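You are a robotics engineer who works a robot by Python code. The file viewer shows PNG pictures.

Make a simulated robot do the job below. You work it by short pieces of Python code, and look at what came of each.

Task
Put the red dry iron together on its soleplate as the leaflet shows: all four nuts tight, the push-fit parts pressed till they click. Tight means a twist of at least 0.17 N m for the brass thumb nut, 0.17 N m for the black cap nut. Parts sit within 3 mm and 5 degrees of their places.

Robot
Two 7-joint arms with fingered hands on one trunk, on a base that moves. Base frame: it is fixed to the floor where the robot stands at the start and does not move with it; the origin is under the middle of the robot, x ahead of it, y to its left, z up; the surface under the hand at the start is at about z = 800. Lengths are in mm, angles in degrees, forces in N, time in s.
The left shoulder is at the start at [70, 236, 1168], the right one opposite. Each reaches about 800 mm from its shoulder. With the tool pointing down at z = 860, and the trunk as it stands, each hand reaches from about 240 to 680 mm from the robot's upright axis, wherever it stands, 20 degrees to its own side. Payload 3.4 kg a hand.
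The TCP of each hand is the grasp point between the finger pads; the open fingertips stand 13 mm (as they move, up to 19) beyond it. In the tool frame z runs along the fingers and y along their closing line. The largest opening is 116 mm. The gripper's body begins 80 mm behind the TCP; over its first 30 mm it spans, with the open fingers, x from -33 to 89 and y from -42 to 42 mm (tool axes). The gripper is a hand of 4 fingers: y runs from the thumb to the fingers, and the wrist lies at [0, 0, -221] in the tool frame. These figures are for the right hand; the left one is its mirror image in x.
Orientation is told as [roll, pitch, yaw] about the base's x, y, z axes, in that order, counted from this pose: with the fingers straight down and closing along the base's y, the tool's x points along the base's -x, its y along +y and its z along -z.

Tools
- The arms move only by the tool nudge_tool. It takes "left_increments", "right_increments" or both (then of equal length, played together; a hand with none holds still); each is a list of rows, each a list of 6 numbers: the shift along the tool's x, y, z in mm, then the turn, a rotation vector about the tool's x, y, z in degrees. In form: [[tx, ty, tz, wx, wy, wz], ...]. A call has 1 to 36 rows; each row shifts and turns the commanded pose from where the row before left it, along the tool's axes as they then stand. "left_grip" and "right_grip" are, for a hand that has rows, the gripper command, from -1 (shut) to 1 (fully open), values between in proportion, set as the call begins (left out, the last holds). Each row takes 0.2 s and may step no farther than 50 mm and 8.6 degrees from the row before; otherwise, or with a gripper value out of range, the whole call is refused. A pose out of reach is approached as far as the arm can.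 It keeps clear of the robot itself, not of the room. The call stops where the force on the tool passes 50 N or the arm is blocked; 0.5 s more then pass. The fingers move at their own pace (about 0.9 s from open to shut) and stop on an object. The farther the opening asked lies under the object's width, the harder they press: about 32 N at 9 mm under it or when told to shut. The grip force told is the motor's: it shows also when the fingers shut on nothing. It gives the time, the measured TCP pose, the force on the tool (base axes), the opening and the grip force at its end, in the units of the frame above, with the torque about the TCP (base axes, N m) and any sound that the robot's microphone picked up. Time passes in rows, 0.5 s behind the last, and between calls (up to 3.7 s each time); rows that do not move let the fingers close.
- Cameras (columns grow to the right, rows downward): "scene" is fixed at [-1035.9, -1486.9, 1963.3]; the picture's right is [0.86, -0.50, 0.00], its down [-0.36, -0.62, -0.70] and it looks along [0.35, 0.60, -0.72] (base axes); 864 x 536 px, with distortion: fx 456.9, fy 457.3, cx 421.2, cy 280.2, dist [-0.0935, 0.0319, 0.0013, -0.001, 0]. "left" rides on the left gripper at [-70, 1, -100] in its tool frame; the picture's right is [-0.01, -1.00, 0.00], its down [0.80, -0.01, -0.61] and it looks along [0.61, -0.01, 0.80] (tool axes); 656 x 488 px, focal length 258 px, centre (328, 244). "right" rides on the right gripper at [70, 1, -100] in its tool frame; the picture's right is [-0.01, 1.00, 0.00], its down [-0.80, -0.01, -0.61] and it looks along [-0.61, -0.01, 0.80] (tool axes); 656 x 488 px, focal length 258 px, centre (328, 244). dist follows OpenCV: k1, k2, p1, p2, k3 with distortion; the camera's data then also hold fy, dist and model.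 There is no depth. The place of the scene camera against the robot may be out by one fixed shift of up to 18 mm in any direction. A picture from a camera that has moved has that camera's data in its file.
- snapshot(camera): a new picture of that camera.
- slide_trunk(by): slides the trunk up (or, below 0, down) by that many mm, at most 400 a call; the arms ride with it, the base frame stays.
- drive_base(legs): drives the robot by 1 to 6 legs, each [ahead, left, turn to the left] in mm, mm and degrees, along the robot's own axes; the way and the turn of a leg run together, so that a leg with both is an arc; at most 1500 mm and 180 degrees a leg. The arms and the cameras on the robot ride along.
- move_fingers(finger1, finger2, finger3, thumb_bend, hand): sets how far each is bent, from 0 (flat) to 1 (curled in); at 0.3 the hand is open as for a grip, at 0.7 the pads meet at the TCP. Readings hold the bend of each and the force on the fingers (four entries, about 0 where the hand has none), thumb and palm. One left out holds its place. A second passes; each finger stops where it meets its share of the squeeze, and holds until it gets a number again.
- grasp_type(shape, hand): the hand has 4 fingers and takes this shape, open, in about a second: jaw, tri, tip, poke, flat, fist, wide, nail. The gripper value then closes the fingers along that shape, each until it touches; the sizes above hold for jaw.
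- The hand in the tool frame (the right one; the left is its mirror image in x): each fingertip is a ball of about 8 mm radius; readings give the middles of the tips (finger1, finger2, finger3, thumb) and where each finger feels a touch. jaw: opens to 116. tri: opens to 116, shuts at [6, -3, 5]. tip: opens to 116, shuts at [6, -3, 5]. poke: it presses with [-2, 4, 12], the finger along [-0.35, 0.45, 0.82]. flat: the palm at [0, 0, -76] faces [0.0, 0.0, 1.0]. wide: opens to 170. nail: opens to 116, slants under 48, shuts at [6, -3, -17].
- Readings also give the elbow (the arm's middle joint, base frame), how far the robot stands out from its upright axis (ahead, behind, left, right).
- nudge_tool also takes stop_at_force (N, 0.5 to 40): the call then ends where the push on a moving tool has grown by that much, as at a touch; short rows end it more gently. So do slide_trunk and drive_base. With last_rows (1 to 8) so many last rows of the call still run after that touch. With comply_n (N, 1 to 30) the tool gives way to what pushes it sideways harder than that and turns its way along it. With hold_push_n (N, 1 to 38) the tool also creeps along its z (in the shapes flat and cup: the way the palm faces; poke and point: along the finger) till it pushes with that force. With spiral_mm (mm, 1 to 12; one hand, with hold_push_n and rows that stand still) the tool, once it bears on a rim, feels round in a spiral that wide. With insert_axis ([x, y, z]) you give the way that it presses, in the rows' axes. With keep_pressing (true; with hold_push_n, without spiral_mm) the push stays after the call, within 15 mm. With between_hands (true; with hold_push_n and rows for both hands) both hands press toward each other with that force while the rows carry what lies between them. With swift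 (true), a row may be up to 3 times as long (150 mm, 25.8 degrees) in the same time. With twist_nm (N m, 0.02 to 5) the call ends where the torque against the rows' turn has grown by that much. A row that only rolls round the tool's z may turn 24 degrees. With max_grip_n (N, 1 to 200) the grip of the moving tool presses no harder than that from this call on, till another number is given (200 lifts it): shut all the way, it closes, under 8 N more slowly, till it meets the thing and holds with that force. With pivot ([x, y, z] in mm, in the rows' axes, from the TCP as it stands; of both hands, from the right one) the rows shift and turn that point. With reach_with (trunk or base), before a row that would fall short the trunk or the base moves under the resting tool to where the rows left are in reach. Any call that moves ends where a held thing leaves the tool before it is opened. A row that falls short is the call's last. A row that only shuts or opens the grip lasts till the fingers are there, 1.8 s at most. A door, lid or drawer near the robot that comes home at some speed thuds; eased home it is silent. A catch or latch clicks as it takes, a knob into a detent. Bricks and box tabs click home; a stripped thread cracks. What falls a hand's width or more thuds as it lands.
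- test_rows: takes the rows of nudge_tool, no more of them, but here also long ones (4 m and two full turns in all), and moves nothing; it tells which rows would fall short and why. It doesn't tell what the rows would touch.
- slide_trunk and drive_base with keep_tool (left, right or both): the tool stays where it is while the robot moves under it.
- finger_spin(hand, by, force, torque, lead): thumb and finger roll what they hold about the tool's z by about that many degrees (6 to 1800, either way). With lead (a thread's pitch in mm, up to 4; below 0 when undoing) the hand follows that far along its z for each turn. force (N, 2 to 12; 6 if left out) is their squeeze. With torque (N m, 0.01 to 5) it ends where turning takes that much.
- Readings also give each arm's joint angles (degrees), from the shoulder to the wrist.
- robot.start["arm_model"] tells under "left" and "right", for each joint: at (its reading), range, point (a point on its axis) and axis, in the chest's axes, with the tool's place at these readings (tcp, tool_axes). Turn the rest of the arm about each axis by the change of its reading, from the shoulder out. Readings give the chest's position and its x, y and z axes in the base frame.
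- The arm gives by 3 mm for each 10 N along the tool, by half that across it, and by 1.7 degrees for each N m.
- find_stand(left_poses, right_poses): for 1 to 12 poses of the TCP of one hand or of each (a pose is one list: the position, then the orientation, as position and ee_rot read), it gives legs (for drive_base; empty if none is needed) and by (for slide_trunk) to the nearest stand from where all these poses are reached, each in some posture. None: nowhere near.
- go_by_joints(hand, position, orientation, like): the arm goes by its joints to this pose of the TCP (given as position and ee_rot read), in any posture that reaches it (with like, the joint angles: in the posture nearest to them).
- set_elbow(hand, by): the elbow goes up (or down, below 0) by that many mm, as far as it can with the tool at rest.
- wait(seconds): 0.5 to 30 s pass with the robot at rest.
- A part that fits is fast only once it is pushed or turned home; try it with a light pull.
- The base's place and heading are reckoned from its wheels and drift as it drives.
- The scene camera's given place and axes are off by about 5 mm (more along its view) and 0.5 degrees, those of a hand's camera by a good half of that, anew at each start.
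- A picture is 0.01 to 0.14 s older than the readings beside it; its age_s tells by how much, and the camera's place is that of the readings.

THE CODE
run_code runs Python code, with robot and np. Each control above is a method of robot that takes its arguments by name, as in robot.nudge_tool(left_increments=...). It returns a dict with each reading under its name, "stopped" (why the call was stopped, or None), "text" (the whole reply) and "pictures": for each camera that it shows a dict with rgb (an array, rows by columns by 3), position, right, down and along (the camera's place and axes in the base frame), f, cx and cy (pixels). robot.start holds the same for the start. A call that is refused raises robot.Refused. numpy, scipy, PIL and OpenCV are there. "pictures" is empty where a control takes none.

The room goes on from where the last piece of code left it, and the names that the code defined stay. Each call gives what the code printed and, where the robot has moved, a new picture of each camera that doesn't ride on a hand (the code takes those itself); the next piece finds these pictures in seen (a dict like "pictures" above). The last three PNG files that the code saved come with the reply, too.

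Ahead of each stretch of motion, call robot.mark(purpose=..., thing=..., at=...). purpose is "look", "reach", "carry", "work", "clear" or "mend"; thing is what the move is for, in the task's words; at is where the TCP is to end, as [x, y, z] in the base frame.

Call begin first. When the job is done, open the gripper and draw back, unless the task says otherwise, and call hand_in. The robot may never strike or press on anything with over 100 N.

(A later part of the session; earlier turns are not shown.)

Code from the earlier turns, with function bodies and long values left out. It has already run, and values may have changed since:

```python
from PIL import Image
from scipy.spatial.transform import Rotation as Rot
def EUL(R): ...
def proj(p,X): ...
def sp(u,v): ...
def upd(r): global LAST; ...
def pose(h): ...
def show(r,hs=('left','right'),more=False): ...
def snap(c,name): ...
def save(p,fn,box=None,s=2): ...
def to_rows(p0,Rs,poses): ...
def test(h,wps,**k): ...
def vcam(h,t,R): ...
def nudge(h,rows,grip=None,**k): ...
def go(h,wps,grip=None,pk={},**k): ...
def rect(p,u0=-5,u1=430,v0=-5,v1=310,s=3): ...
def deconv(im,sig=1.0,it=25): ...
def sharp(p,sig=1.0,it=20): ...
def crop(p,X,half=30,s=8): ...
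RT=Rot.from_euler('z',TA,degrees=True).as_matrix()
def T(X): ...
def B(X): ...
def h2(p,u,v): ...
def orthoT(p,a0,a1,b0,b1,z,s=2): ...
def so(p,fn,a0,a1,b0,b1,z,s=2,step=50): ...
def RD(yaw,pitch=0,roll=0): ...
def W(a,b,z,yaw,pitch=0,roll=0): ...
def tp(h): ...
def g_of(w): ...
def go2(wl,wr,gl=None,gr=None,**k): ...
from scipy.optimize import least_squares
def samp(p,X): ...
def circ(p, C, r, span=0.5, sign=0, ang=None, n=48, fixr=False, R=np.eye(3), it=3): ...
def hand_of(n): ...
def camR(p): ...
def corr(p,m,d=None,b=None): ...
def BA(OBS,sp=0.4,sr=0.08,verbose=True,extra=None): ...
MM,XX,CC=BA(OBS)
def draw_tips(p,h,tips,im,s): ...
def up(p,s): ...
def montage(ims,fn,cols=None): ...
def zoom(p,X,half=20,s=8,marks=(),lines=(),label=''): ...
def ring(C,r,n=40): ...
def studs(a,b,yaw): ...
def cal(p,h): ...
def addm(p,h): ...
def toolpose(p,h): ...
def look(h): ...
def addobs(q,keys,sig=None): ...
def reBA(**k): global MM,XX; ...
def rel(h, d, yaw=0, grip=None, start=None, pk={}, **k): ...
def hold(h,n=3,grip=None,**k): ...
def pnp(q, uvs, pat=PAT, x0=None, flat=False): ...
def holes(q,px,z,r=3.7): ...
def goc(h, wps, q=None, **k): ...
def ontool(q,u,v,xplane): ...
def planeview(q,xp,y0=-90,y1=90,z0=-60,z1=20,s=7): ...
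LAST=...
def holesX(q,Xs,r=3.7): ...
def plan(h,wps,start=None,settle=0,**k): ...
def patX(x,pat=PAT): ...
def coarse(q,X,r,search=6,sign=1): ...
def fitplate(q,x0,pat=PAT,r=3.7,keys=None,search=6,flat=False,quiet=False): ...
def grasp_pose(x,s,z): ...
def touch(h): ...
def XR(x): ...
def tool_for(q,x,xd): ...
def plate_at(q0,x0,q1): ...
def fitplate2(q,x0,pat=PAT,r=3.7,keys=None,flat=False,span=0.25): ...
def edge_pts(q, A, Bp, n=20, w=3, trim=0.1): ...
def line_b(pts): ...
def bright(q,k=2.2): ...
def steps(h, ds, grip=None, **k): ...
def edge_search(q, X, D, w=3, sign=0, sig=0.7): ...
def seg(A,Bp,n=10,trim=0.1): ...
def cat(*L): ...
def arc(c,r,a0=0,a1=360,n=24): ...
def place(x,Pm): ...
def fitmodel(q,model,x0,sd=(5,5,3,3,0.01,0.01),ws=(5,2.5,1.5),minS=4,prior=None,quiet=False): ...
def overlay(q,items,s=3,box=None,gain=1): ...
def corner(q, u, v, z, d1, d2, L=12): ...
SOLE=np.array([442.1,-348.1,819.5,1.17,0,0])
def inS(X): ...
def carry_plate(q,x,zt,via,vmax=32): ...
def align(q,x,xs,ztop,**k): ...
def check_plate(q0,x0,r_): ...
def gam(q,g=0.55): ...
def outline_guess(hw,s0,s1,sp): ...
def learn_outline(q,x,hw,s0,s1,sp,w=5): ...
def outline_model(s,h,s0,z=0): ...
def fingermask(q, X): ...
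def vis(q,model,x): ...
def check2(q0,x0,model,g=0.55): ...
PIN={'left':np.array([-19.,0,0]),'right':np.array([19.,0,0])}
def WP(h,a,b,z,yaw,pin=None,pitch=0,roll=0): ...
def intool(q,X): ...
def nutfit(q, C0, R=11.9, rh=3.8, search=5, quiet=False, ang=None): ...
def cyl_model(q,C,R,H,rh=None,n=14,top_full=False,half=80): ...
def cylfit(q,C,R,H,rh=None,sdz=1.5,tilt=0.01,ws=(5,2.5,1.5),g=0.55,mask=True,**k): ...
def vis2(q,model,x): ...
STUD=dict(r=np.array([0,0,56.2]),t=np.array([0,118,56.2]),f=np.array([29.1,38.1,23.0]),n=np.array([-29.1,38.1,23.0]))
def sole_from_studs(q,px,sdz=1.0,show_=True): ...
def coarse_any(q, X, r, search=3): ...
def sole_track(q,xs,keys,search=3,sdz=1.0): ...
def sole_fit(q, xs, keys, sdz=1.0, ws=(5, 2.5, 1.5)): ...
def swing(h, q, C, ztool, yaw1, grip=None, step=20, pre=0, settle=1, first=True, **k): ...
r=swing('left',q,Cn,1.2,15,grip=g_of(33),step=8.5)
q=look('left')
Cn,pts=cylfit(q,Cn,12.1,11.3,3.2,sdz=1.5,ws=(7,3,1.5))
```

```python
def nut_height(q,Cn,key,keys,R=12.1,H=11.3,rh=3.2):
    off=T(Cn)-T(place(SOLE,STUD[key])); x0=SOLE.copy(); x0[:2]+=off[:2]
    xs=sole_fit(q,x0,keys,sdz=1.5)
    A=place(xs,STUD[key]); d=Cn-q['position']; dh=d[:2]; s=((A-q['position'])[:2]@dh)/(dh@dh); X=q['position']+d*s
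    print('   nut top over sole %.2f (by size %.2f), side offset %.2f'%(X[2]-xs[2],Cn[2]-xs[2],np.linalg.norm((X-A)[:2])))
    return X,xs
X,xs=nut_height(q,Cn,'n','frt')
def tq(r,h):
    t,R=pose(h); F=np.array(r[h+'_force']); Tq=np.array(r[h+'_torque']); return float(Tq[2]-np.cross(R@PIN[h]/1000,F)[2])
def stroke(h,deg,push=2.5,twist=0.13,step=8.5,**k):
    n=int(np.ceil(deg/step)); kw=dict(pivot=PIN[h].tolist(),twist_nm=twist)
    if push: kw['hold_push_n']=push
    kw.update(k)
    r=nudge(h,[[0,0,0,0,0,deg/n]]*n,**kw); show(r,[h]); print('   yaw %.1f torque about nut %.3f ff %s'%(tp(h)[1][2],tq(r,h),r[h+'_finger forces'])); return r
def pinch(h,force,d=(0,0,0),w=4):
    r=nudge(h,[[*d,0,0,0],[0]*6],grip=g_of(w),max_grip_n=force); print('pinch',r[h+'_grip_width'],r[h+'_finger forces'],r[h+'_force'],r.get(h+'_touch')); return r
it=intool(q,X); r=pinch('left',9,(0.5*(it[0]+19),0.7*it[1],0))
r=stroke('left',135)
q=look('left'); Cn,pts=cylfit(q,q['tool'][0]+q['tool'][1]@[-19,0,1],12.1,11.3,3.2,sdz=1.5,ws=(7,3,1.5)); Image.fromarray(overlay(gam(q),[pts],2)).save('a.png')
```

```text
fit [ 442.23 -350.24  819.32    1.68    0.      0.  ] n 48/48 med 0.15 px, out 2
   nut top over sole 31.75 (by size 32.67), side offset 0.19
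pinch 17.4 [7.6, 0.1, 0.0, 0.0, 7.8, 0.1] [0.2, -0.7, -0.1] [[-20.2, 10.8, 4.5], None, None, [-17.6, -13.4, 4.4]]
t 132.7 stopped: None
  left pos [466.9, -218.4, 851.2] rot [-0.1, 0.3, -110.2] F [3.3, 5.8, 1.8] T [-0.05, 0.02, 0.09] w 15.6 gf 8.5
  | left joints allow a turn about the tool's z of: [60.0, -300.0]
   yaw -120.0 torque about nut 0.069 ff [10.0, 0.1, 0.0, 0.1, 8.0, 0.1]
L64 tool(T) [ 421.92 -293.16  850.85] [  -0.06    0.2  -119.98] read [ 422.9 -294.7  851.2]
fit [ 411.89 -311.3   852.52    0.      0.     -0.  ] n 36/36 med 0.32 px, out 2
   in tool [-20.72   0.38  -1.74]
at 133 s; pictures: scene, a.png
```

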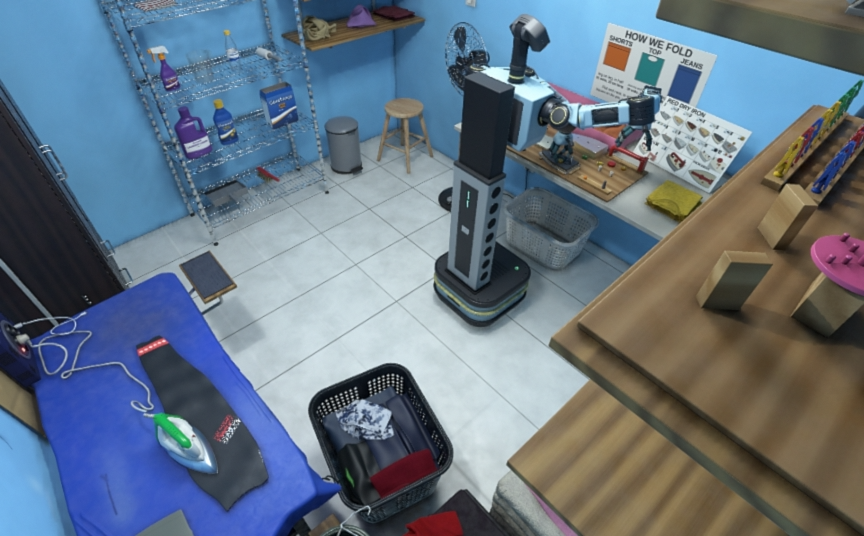

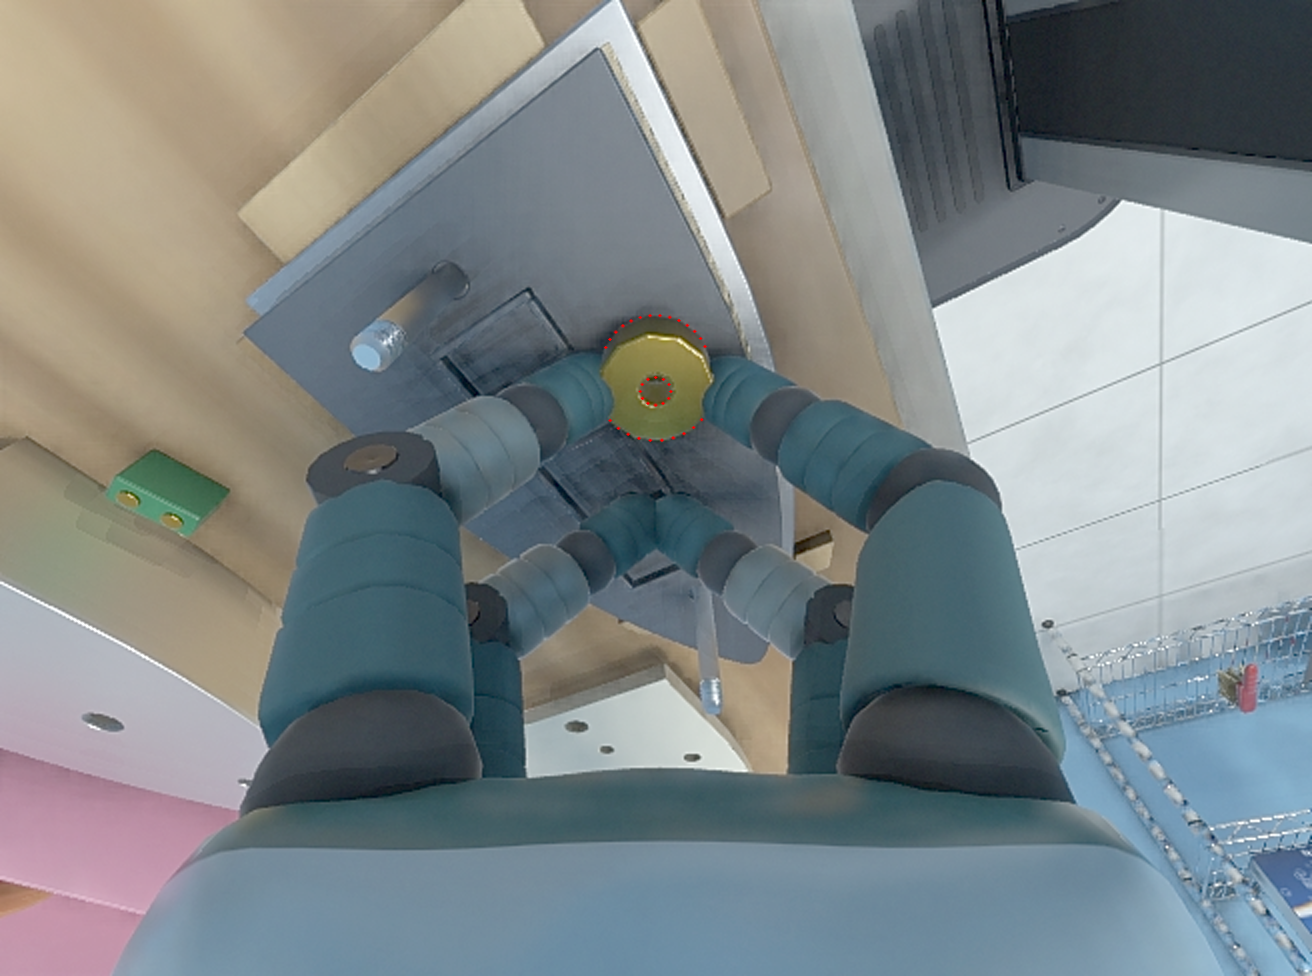

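```python
X,xs=nut_height(q,Cn,'n','rt')
r=swing('left',q,X,1.0,15,grip=g_of(33),step=8.5,pre=1); show(r,['left'])
q=look('left'); Cn,pts=cylfit(q,q['tool'][0]+q['tool'][1]@[-19,0,1],12.1,11.3,3.2,sdz=1.5,ws=(7,3,1.5)); X,xs=nut_height(q,Cn,'n','frt')
montage([up(gam(CC['L63']),6)[840:1400,1660:2260],up(gam(q),6)[840:1400,1660:2260]],'a.png')
```

```text
fit [ 441.51 -348.53  819.83    0.81   -0.     -0.  ] n 32/32 med 0.23 px, out 1
   nut top over sole 31.92 (by size 32.68), side offset 0.23
t 137.5 stopped: None
  left pos [441.0, -246.2, 852.4] rot [0.2, 0.3, 24.8] F [0.0, -0.6, -0.3] T [-0.01, -0.01, 0.02] w 31.2 gf 0.0
  | left joints allow a turn about the tool's z of: [200.0, -160.0]
L65 tool(T) [ 394.26 -318.77  851.62] [ 0.21  0.17 14.97] read [ 392.7 -317.7  852.4]
fit [ 413.64 -309.81  852.07    0.      0.      0.  ] n 40/40 med 0.23 px, out 4
   in tool [-21.03   3.65  -0.49]
fit [ 443.01 -347.2   819.67    1.19    0.      0.  ] n 48/48 med 0.14 px, out 1
   nut top over sole 31.42 (by size 32.40), side offset 0.20
at 137 s; pictures: scene, a.png
```

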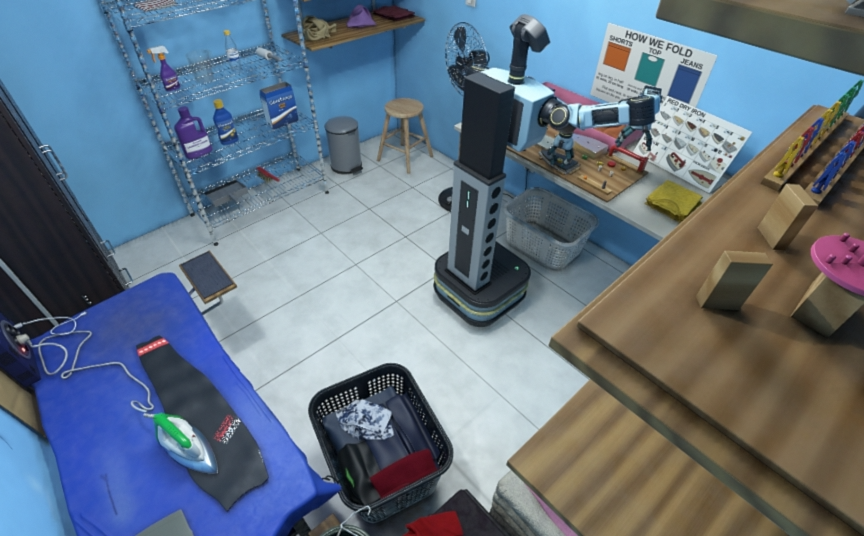

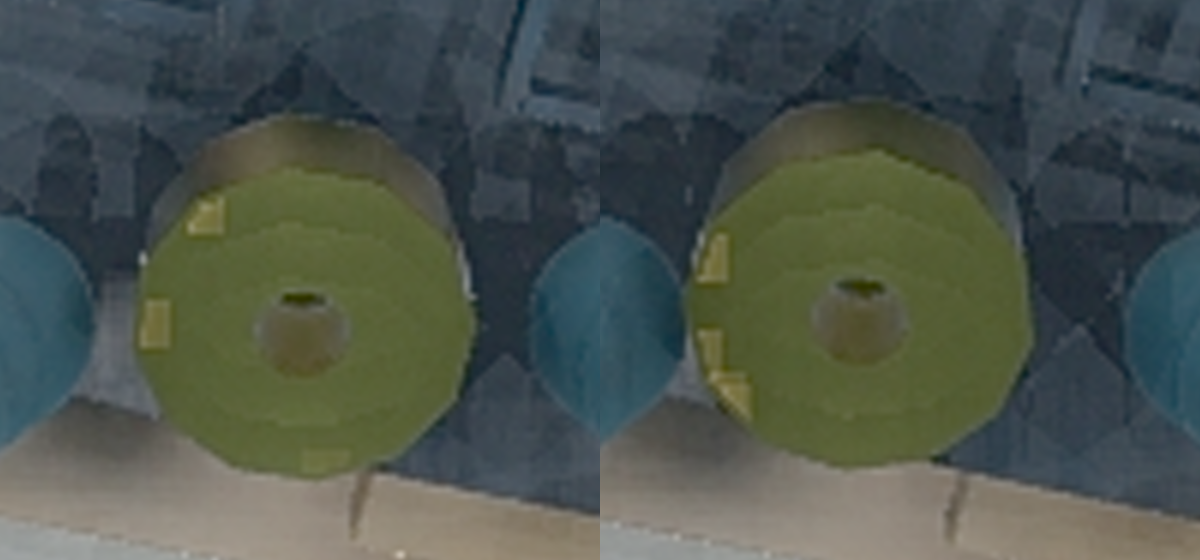

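```python
def back(h,deg,dz=0,w=34,step=15):
    n=int(np.ceil(deg/step)); wts=np.ones(n+1); wts[0]=wts[-1]=0.5; wts/=wts.sum()
    rows=[[0.]*6]+[[0,0,dz*a,0,0,-deg*a] for a in wts]
    return nudge(h,rows,g_of(w),pivot=PIN[h].tolist(),swift=True)
def measure(h,key,keys,zt=1.0,R=12.1,H=11.3,rh=3.2):
    import io,contextlib
    with contextlib.redirect_stdout(io.StringIO()):
        q=look(h); Cn,pts=cylfit(q,q['tool'][0]+q['tool'][1]@(PIN[h]+[0,0,zt]),R,H,rh,sdz=1.5,ws=(8,4,2,1.5)); X,xs=nut_height(q,Cn,key,keys)
    it=intool(q,X); print(q['name'],'height %.2f (size %.2f) in tool'%(X[2]-xs[2],Cn[2]-xs[2]),it.round(2))
    return q,it,X[2]-xs[2]
it=intool(q,X); hgt=31.4
for i in range(4):
    zt=1.2
    r=pinch('left',9,(0.7*(it[0]+19),0.75*it[1],0.8*(it[2]-zt)))
    y0=tp('left')[1][2]; z0=tp('left')[0][2]
    r=stroke('left',135,push=2 if i==0 else None)
    if r['stopped']: break
    r=back('left',135,dz=0.37-(z0-tp('left')[0][2] if i==0 else 0))
    q,it,hgt=measure('left','n','frt')
save(gam(q),'a.png')
```

```text
pinch 17.2 [0.6, 0.0, 0.0, 0.0, 1.1, 0.0] [0.1, -0.2, -0.8] [[-20.8, 13.0, 5.1], None, None, [-19.3, -11.5, 4.8]]
t 141.0 stopped: stopped in row 10 (left hand): the torque grew by the amount asked; the commanded pose is now the measured one
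  left pos [444.4, -219.7, 852.5] rot [-0.2, 0.2, -48.2] F [-1.8, 2.6, 1.2] T [-0.04, -0.02, -0.02] w 11.9 gf 9.1
  | left joints allow a turn about the tool's z of: [130.0, -230.0]
  | stopped in row 10 (left hand): the torque grew by the amount asked; the commanded pose is now the measured one
   yaw -58.0 torque about nut -0.027 ff [6.9, 0.1, 0.1, 0.1, 7.9, 0.0]
at 141 s; pictures: scene, a.png
```

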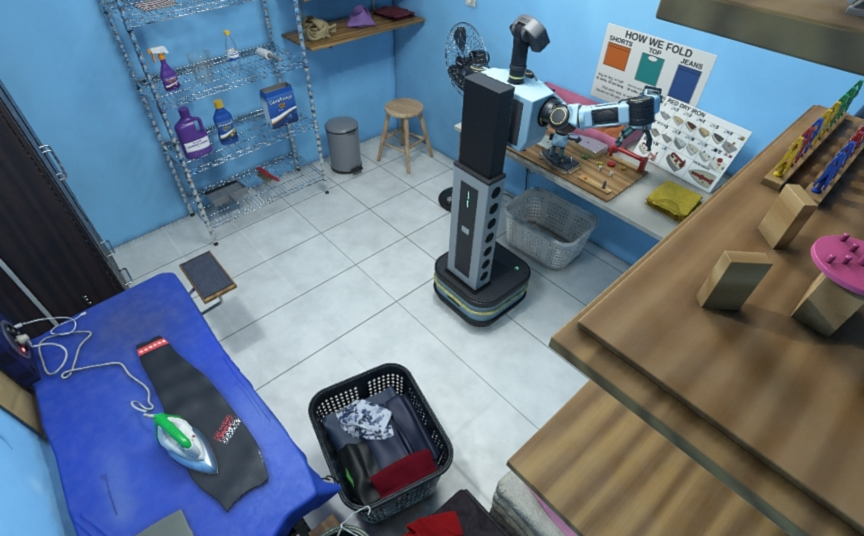

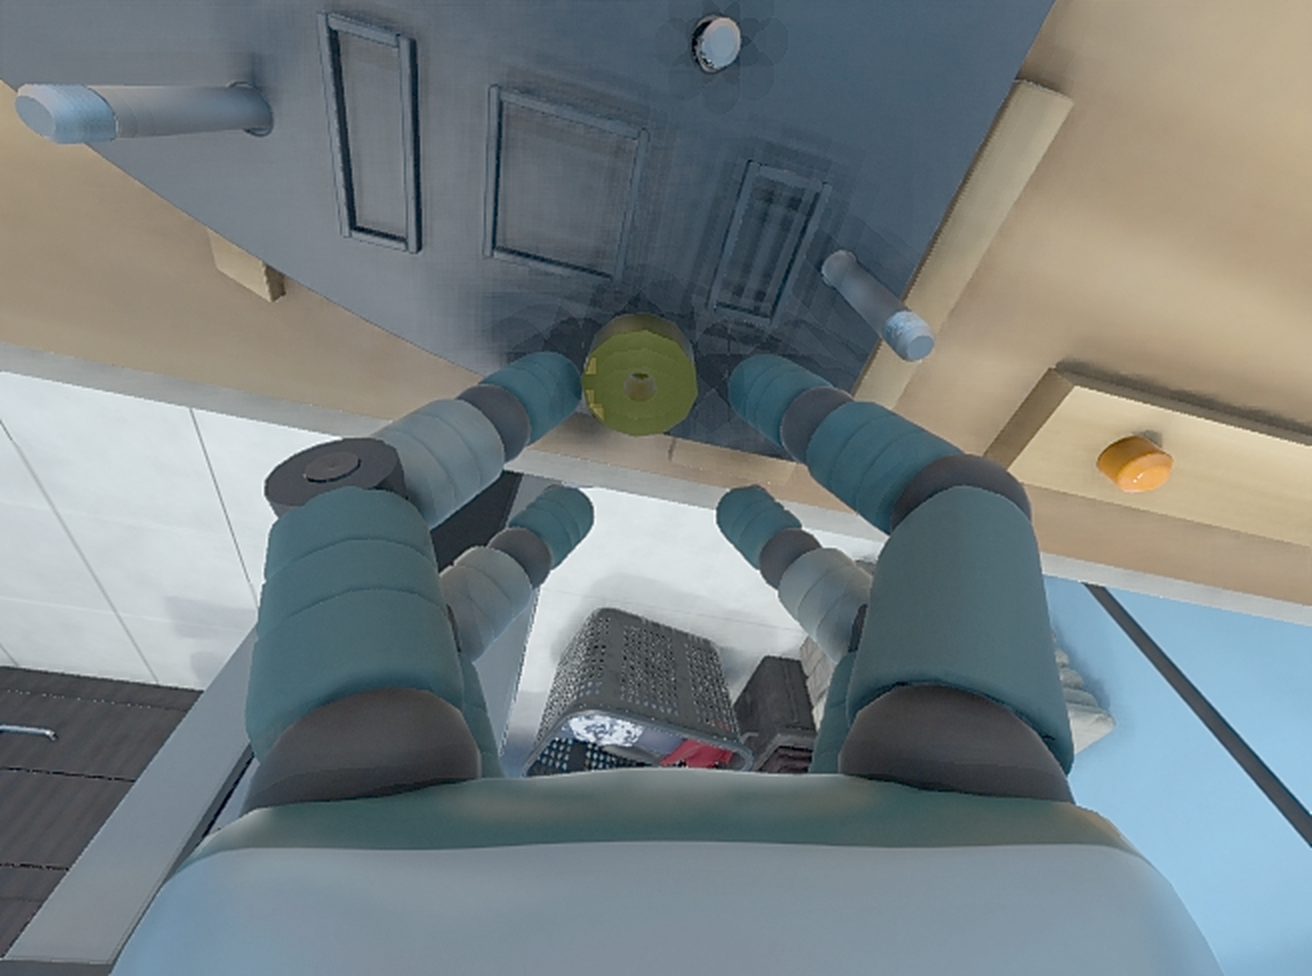

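```python
show(r,['left'],True); touch('left')
q,it,hgt=measure('left','n','fr'); save(gam(q),'a.png',(200,40,480,300),4)
```

```text
t 141.0 stopped: stopped in row 10 (left hand): the torque grew by the amount asked; the commanded pose is now the measured one
  left pos [444.4, -219.7, 852.5] rot [-0.2, 0.2, -48.2] F [-1.8, 2.6, 1.2] T [-0.04, -0.02, -0.02] w 11.9 gf 9.1
    tips [[-18.5, 14.9, 3.6], [19.9, 5.7, 2.5], [19.3, -3.3, 1.9], [-18.9, -14.3, 4.0]] ff [6.9, 0.1, 0.1, 0.1, 7.9, 0.0] q [79.9, -4.2, -99.3, 99.1, -101.2, 83.2, -43.4]
  | left joints allow a turn about the tool's z of: [130.0, -230.0]
  | stopped in row 10 (left hand): the torque grew by the amount asked; the commanded pose is now the measured one
   touch [[-20.0, 12.0, 4.1], None, None, [-19.4, -10.3, 4.2]] mean F None
L66 height 29.12 (size 27.86) in tool [-17.86  -0.54   4.69]
at 141 s; pictures: a.png
```

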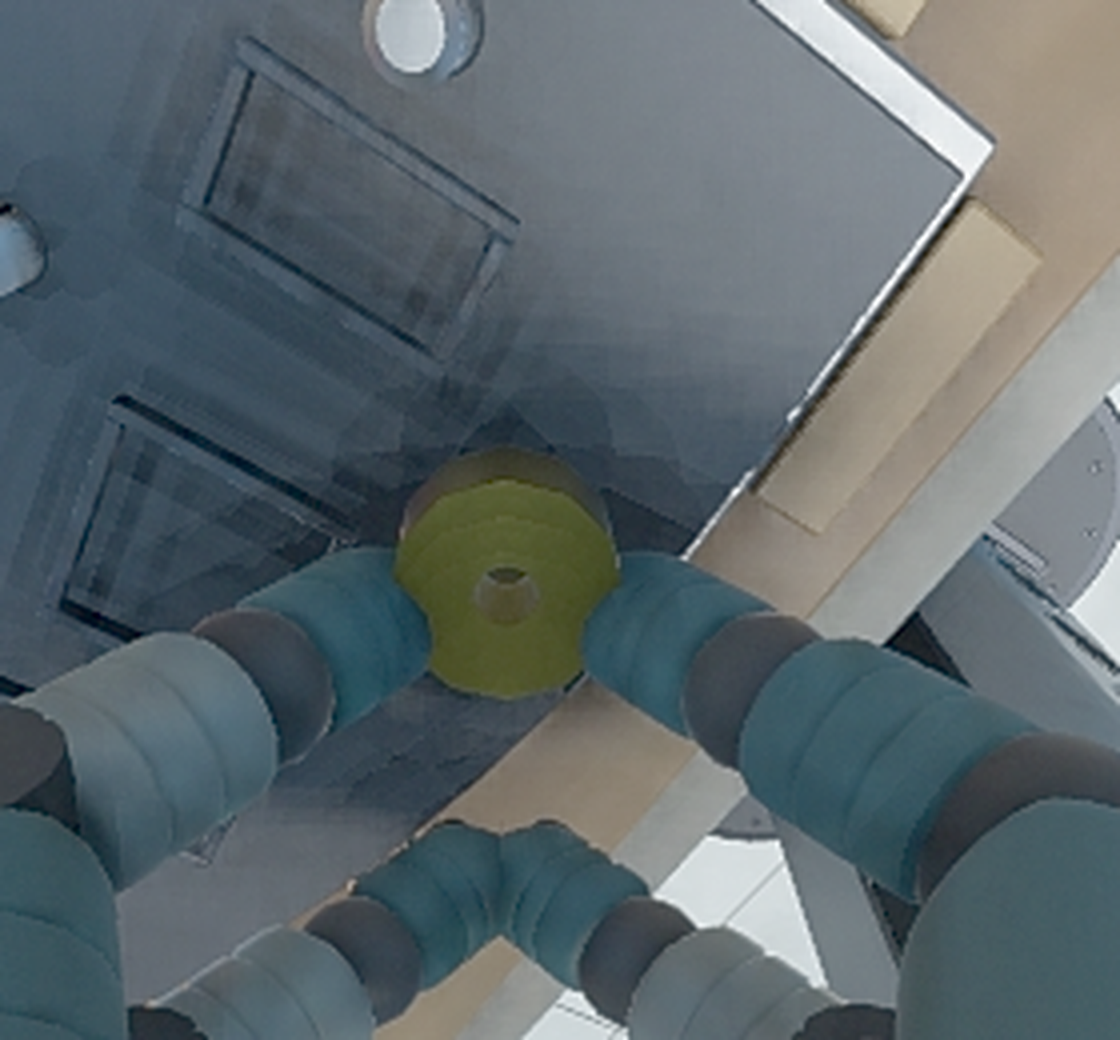

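```python
r=back('left',73,dz=0); show(r,['left'],True)
q,it,hgt=measure('left','n','frt',zt=4)
montage([up(gam(CC['L65']),6)[840:1400,1660:2260],up(gam(q),6)[840:1400,1660:2260]],'a.png'); save(gam(q),'b.png')
```

```text
t 143.8 stopped: None
  left pos [439.2, -244.1, 850.6] rot [0.1, 0.2, 25.1] F [-1.2, -0.2, -0.3] T [-0.01, 0.0, 0.01] w 35.0 gf 0.2
    tips [[-19.5, 24.5, 4.5], [19.1, 25.0, 4.2], [19.2, -25.1, 3.8], [-18.0, -25.0, 3.5]] ff [0.0, 0.0, 0.0, 0.0, 0.0, 0.1] q [75.0, -8.4, -96.4, 94.9, -105.1, 87.2, 29.7]
  | left joints allow a turn about the tool's z of: [200.0, -160.0]
L67 height 31.26 (size 32.18) in tool [-19.38  -2.44  -0.27]
at 144 s; pictures: scene, a.png, b.png
```

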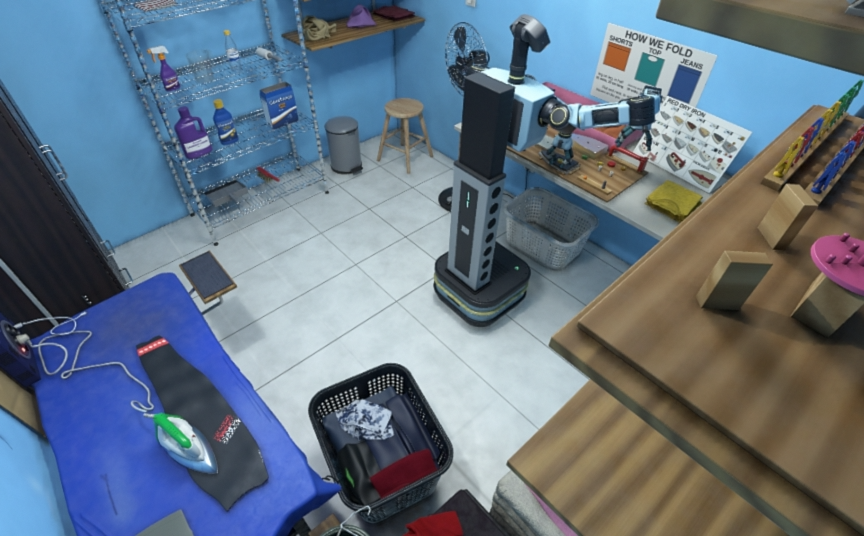

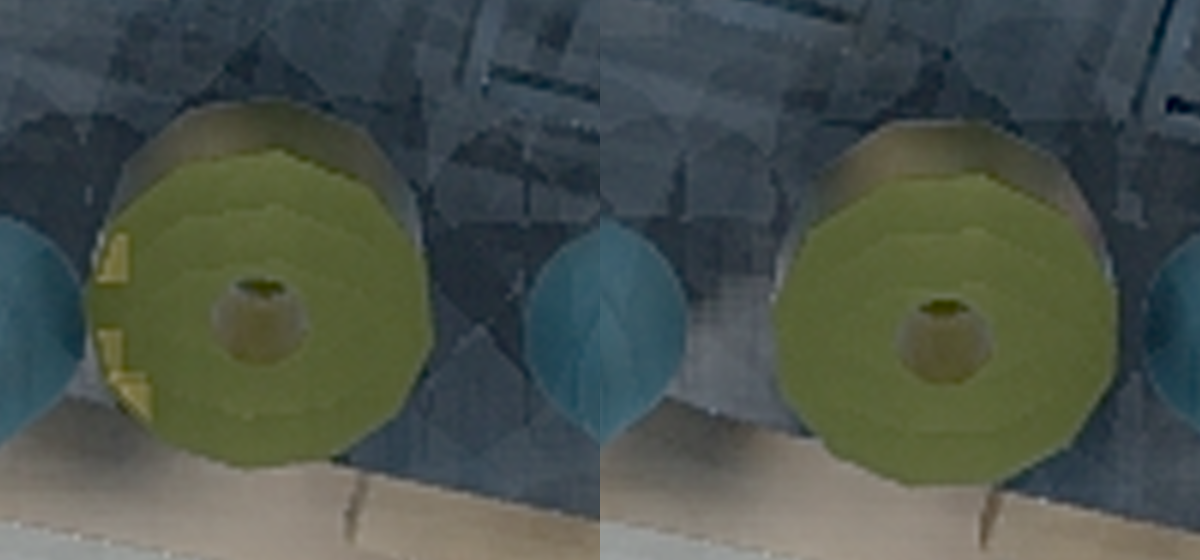

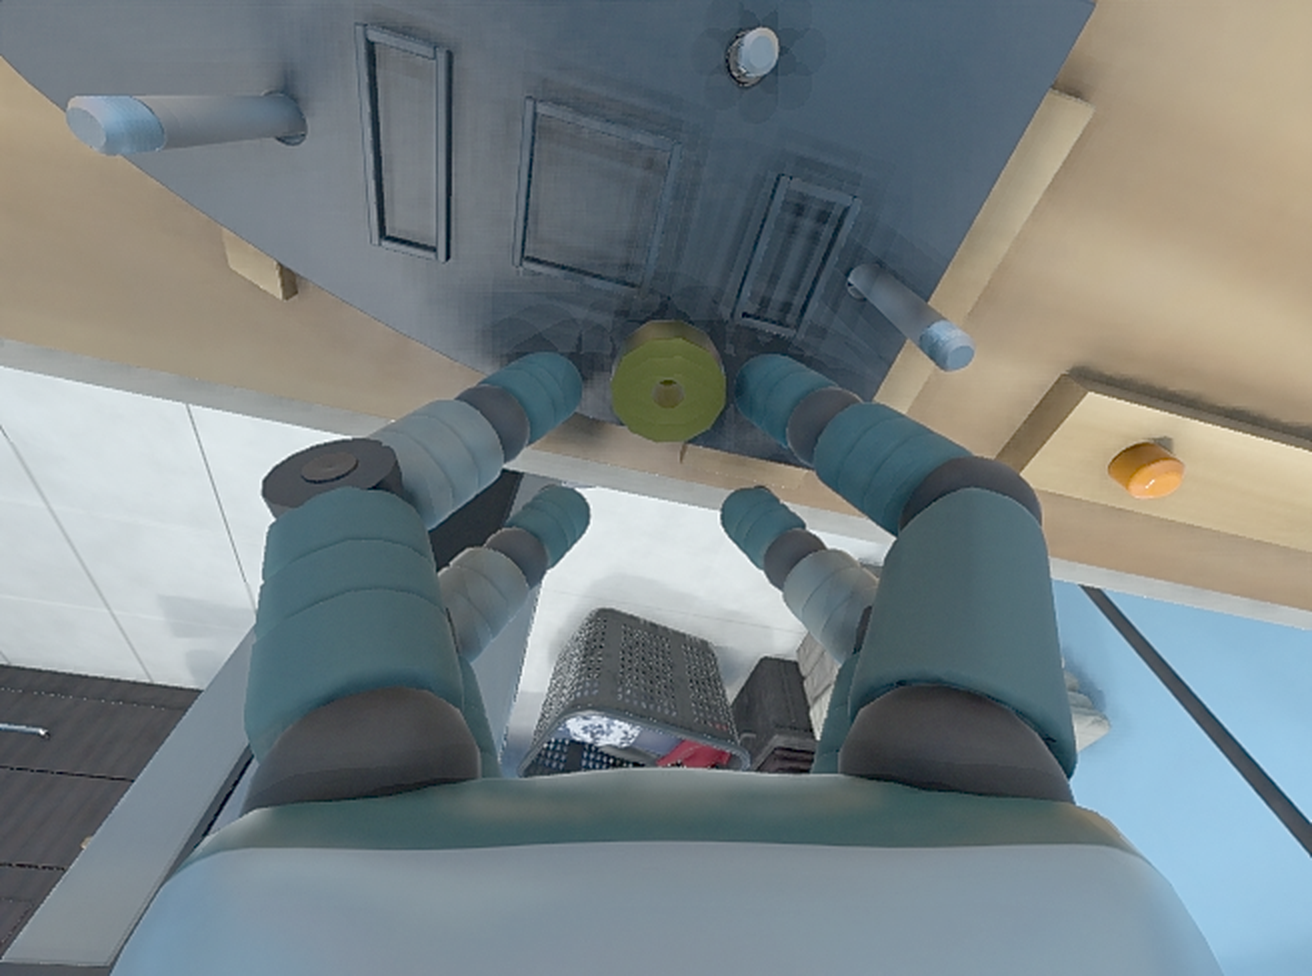

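```python
def run_down(h,key,keys,it,n,deg=135,zt=1.2,hmin=28.6,force=7,twist=0.22,mk={},gain=0.55):
    for i in range(n):
        r=nudge(h,[[gain*(it[0]-PIN[h][0]),gain*it[1],0.7*(it[2]-zt),0,0,0],[0]*6],grip=g_of(7),max_grip_n=force)
        y0=tp(h)[1][2]; k=int(np.ceil(deg/8.5))
        r=nudge(h,[[0,0,deg/360/k,0,0,deg/k]]*k,pivot=PIN[h].tolist(),twist_nm=twist)
        done=(y0-tp(h)[1][2])%360
        print('turned %.0f stop %s | F %s tq %.3f w %.1f ff %s touch %s'%(done,bool(r['stopped']),r[h+'_force'],tq(r,h),r[h+'_grip_width'],r[h+'_finger forces'][0:5:4],r.get(h+'_touch')), [l for l in r['text'].split('\n') if 'sound' in l or 'heard' in l])
        if r['stopped']: return None,it,None
        r=back(h,deg)
        q,it,hgt=measure(h,key,keys,zt=zt,**mk)
        if hgt<hmin: break
    return q,it,hgt
q,it,hgt=run_down('left','n','frt',it,4)
```

```text
turned 135 stop False | F [3.5, -0.5, 2.2] tq 0.014 w 15.0 ff [7.6, 5.1] touch [[-19.1, 11.5, 3.9], None, None, [-18.1, -11.1, 4.0]] []
L68 height 30.99 (size 31.82) in tool [-17.86  -1.4    2.03]
turned 135 stop False | F [3.8, 5.4, 0.7] tq 0.037 w 15.1 ff [7.9, 5.6] touch [[-20.2, 12.0, 4.8], None, None, [-22.0, -11.9, 3.8]] []
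L69 height 30.59 (size 31.36) in tool [-19.95   0.62   1.37]
turned 135 stop False | F [4.5, 7.4, 0.3] tq 0.027 w 16.6 ff [8.6, 5.7] touch [[-20.9, 12.7, 3.0], None, None, [-19.4, -10.8, 3.1]] []
L70 height 30.13 (size 31.17) in tool [-17.73   0.18   4.2 ]
turned 12 stop True | F [4.0, 0.7, -0.3] tq -0.015 w 5.9 ff [5.7, 0.1] touch [[-16.1, 4.6, 3.1], None, None, None] []
at 174 s; pictures: scene
```

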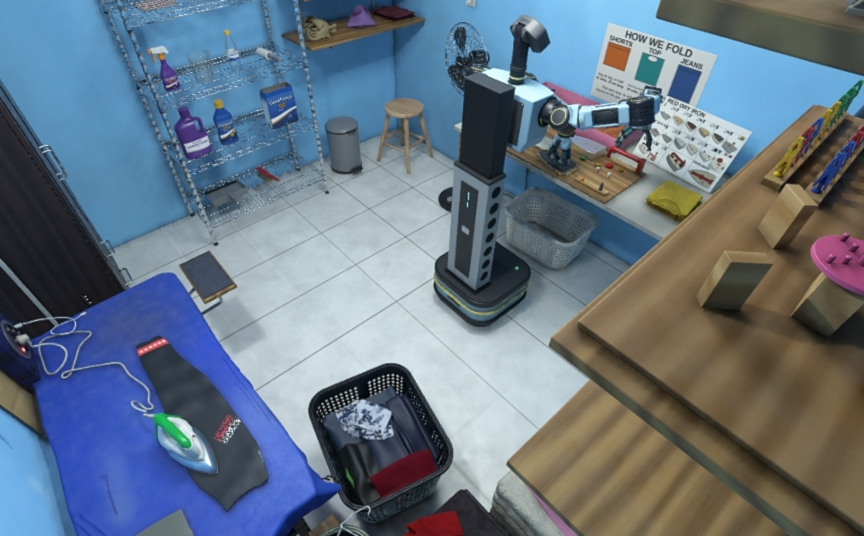

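```python
print(LAST['text'])
q=look('left'); save(gam(q),'a.png'); save(seen['scene'],'b.png',(420,0,760,240),4)
```

```text
clock: 174.2
left_position: [439.4, -240.4, 851.2]
left_ee_rot: [-0.1, 0.4, 13.7]
left_force: [4.0, 0.7, -0.3]
left_torque: [-0.02, 0.02, -0.02]
left_grip_width: 5.9
left_finger_force: 6.6
left_shape: tip
left_bend: [0.71, 0.72, 0.72, 0.69]
left_finger forces: [5.7, 0.0, 0.1, 0.0, 0.1, 0.0]
left_fingertips: [[-19.4, 6.6, 2.1], [19.3, 4.6, 1.9], [19.7, -4.3, 1.9], [-17.7, -6.3, 1.8]]
left_touch: [[-16.1, 4.6, 3.1], -, -, -]
left_joint angles: [77.7, -8.1, -97.8, 96.0, -102.6, 85.2, 19.3]
left_elbow: [436.1, 66.4, 1104.8]
right_position: [646.6, -453.2, 992.1]
right_ee_rot: [0.2, -0.4, 49.7]
right_force: [-0.4, -1.5, 0.4]
right_torque: [0.0, -0.01, -0.02]
right_grip_width: 116.0
right_finger_force: 0.1
right_shape: jaw
right_bend: [0.3, 0.3, 0.3, 0.3]
right_finger forces: [0.1, 0.0, 0.0, 0.0, 0.0, 0.1]
right_fingertips: [[20.0, 65.8, 5.9], [-18.7, 65.4, 5.0], [-18.9, -65.9, 5.2], [19.1, -66.5, 4.8]]
right_joint angles: [-30.4, 116.0, 26.5, 104.1, 110.5, -78.3, -105.3]
right_elbow: [379.7, -600.8, 1263.5]
left joints allow a turn about the tool's z of: [190.0, -170.0]
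trunk travel left (down, up): [-671.0, 269.0]
robot x, y, heading: [143.6, -161.1, 9.8]
stands out: [515.0, 263.0, 293.0, 552.0]
chest position: [144.3, -161.4, 1165.0]
chest axes: [[0.9851, 0.1718, -0.003], [-0.1718, 0.9851, 0.002], [0.0033, -0.0015, 1.0]]
stopped in row 3 (left hand): the torque grew by the amount asked; the commanded pose is now the measured one
L71 tool(T) [ 391.72 -311.34  850.45] [0.08 0.45 3.96] read [ 392.1 -311.7  851.2]
at 174 s; pictures: a.png, b.png
```

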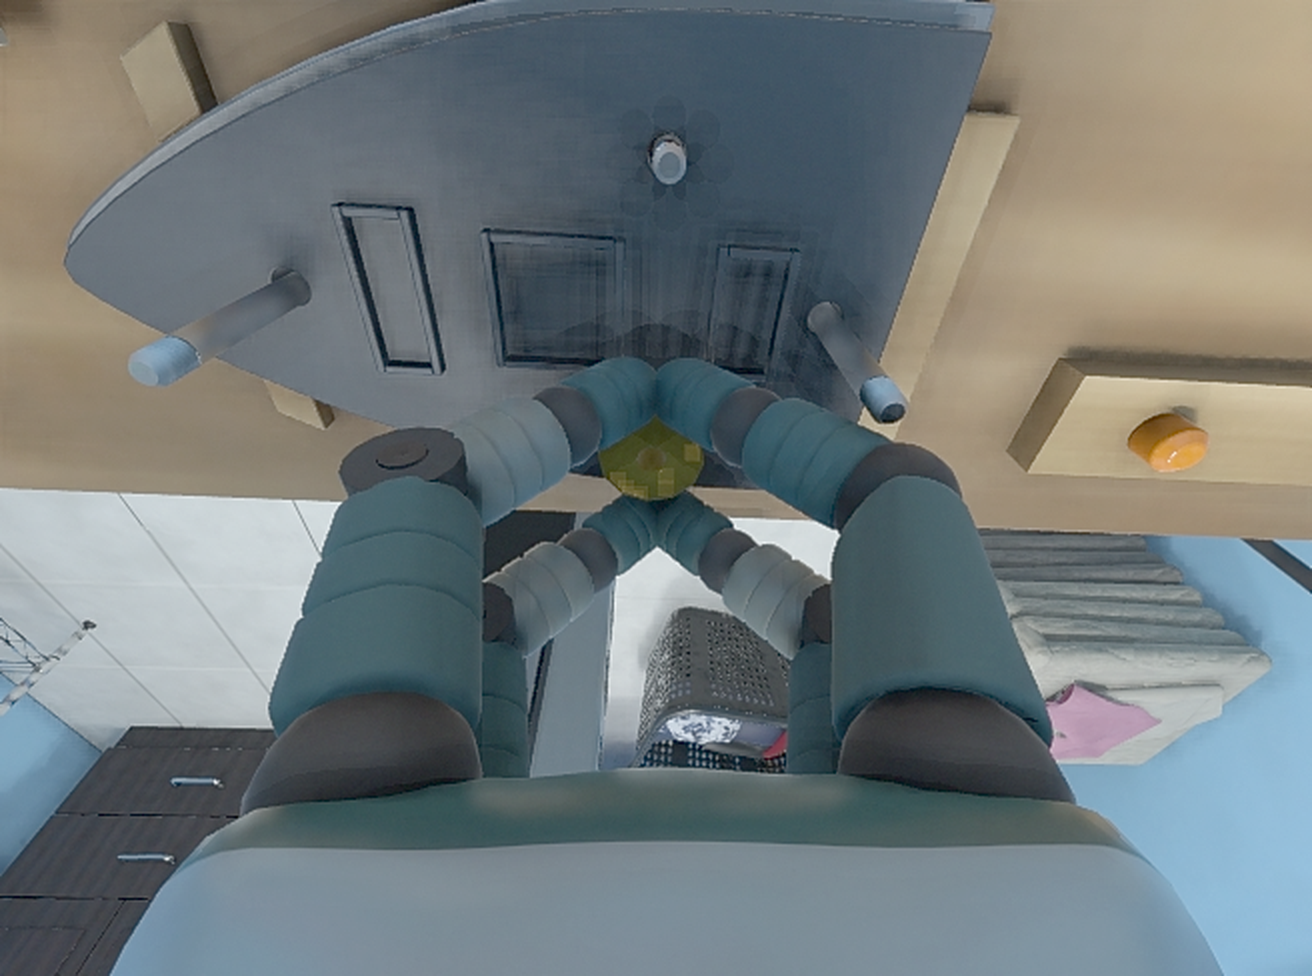

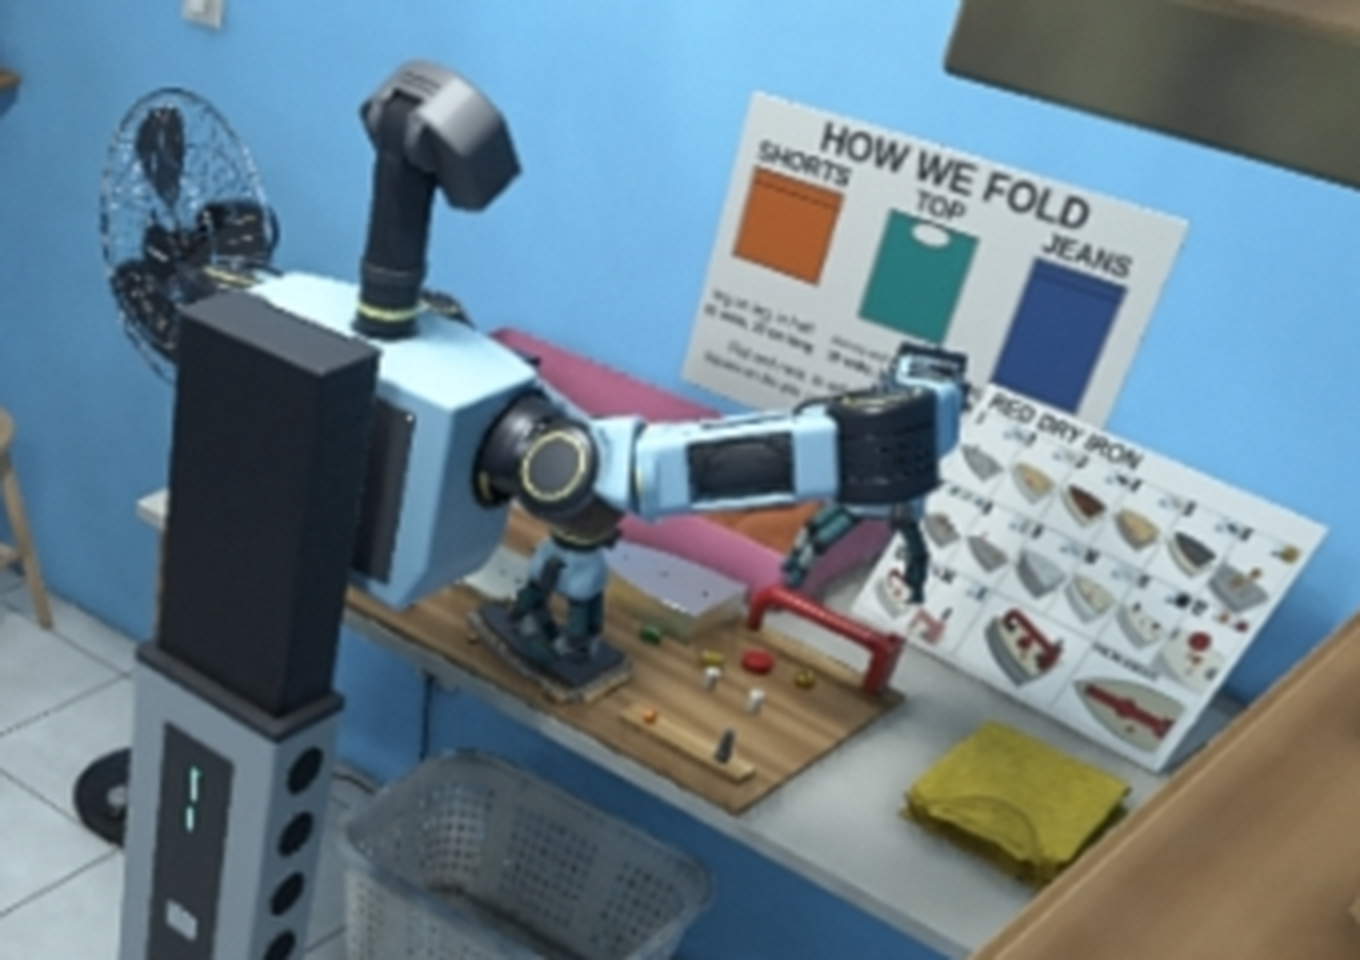

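```python
for n in ('L67','L68','L69','L70'):
    qq=CC[n]; print(n,T(qq['tool'][0]).round(1),end=' '); x0=SOLE.copy()
    Cn=None
    xs_=sole_fit(qq,x0,'frt',ws=(9,5,2.5,1.5))
SOLE0=SOLE.copy()
px=dict(f=(668,166),r=(889,409),t=(145,371))
uv={k:np.array(v)/2-.25 for k,v in px.items()}
s=least_squares(lambda x:np.r_[((proj(q,place(np.r_[x,0,0],[STUD[k] for k in uv]))-np.array(list(uv.values())))/0.3).ravel(),(x[2]-819.5)/1],SOLE[:4]); print(s.x.round(2),s.fun.round(1))
qr=look('right'); save(qr,'a.png')
for k,(u,v) in dict().items(): pass
```

```text
L67 [ 392.1 -314.5  851.7] fit [ 441.39 -348.9   820.66    1.34    0.      0.  ] n 48/48 med 0.20 px, out 3
L68 [ 394.6 -314.7  853. ] fit [ 442.27 -348.65  819.86    1.47    0.      0.  ] n 48/48 med 0.15 px, out 2
L69 [ 392.4 -314.7  852.4] fit [ 441.07 -347.18  818.59    0.41   -0.      0.  ] n 48/48 med 0.41 px, out 15
L70 [ 388.7 -316.7  853.3] fit [ 441.43 -348.57  819.6     1.     -0.      0.  ] n 33/48 med 0.39 px, out 12
[ 423.55 -347.26  819.12    0.86] [-1.6 -3.9 -0.1  3.6  1.5  0.  -0.4]
R72 tool(T) [ 558.25 -556.8   991.94] [ 0.15 -0.32 39.92] read [ 560.  -556.6  992.1]
at 174 s; pictures: a.png
```

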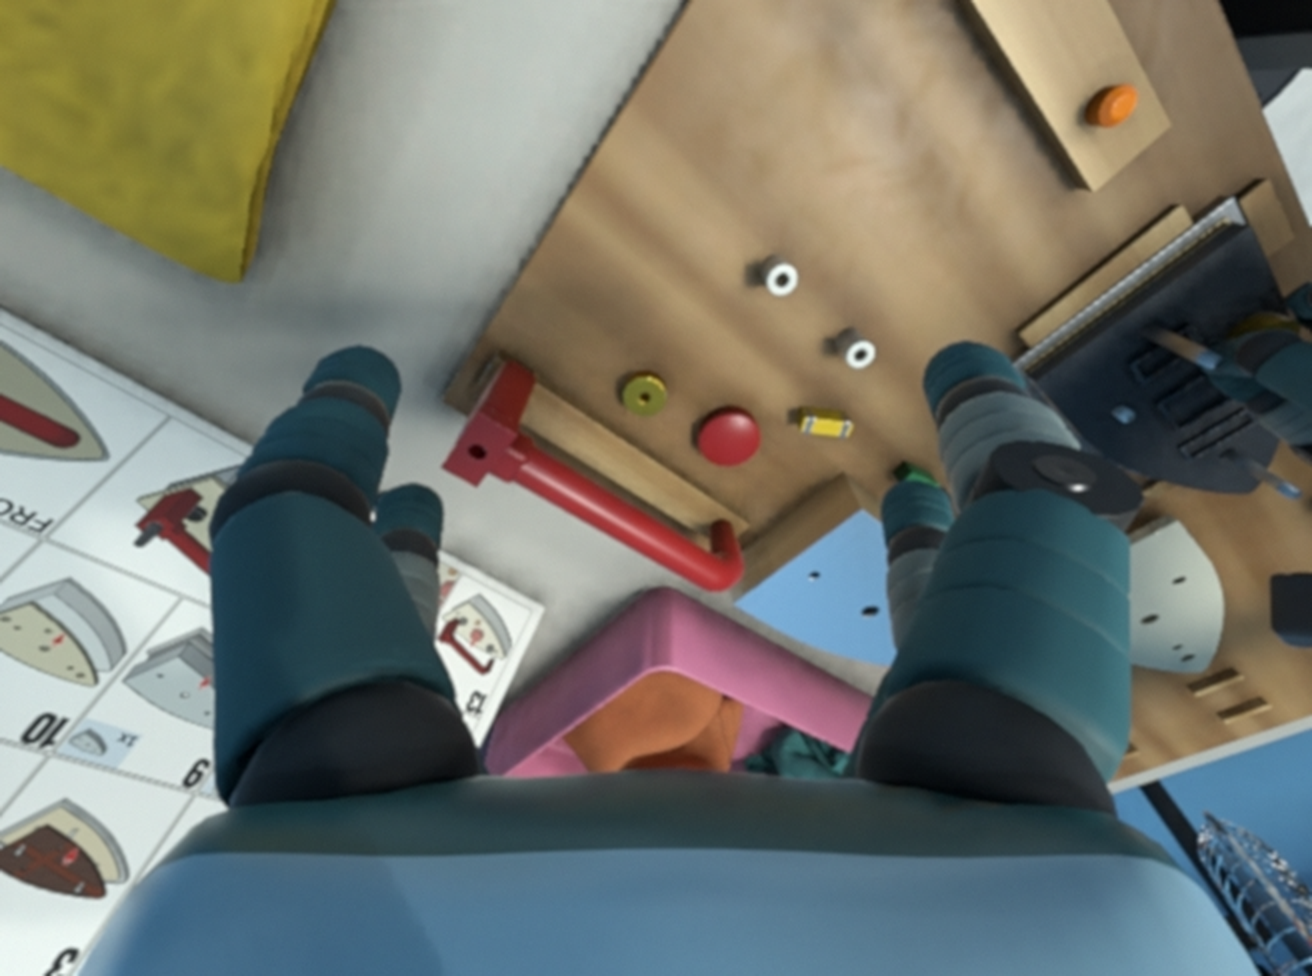

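```python
SOLE=np.r_[s.x[:2],819.5,s.x[3],0,0]
SOLE=sole_fit(q,SOLE,'frt',ws=(3,1.5,1.5)); SOLE[2]=819.5
robot.mark(purpose='mend',thing='brass thumb nut',at=WP('left',394,-310,850,15)[0].round().tolist())
X=place(SOLE,STUD['n']*[1,1,0]+[0,0,30.1])
r=hold('left',1,grip=g_of(35))
r=goc('left',[WP('left',*T(X),15,pin=[-19,0,1.0])],q,pk=dict(vmax=7,settle=2)); show(r,['left'],True)
q,it,hgt=measure('left','n','frt'); save(gam(q),'a.png')
```

```text
fit [ 423.53 -347.51  819.98    0.84    0.      0.  ] n 48/48 med 0.21 px, out 0
t 177.5 stopped: None
  left pos [420.3, -247.6, 850.7] rot [-0.1, 0.0, 25.3] F [0.0, -0.4, 0.8] T [0.02, 0.02, 0.0] w 34.7 gf 0.0
    tips [[-19.7, 26.0, 5.3], [19.4, 24.7, 5.0], [19.3, -24.8, 4.7], [-18.9, -26.2, 5.7]] ff [0.1, 0.0, 0.0, 0.1, 0.0, 0.0] q [76.7, -9.6, -97.9, 97.7, -104.0, 86.1, 34.0]
  | left joints allow a turn about the tool's z of: [200.0, -150.0]
L73 height 24.46 (size 23.14) in tool [-16.95  -0.9    8.03]
at 178 s; pictures: scene, a.png
```

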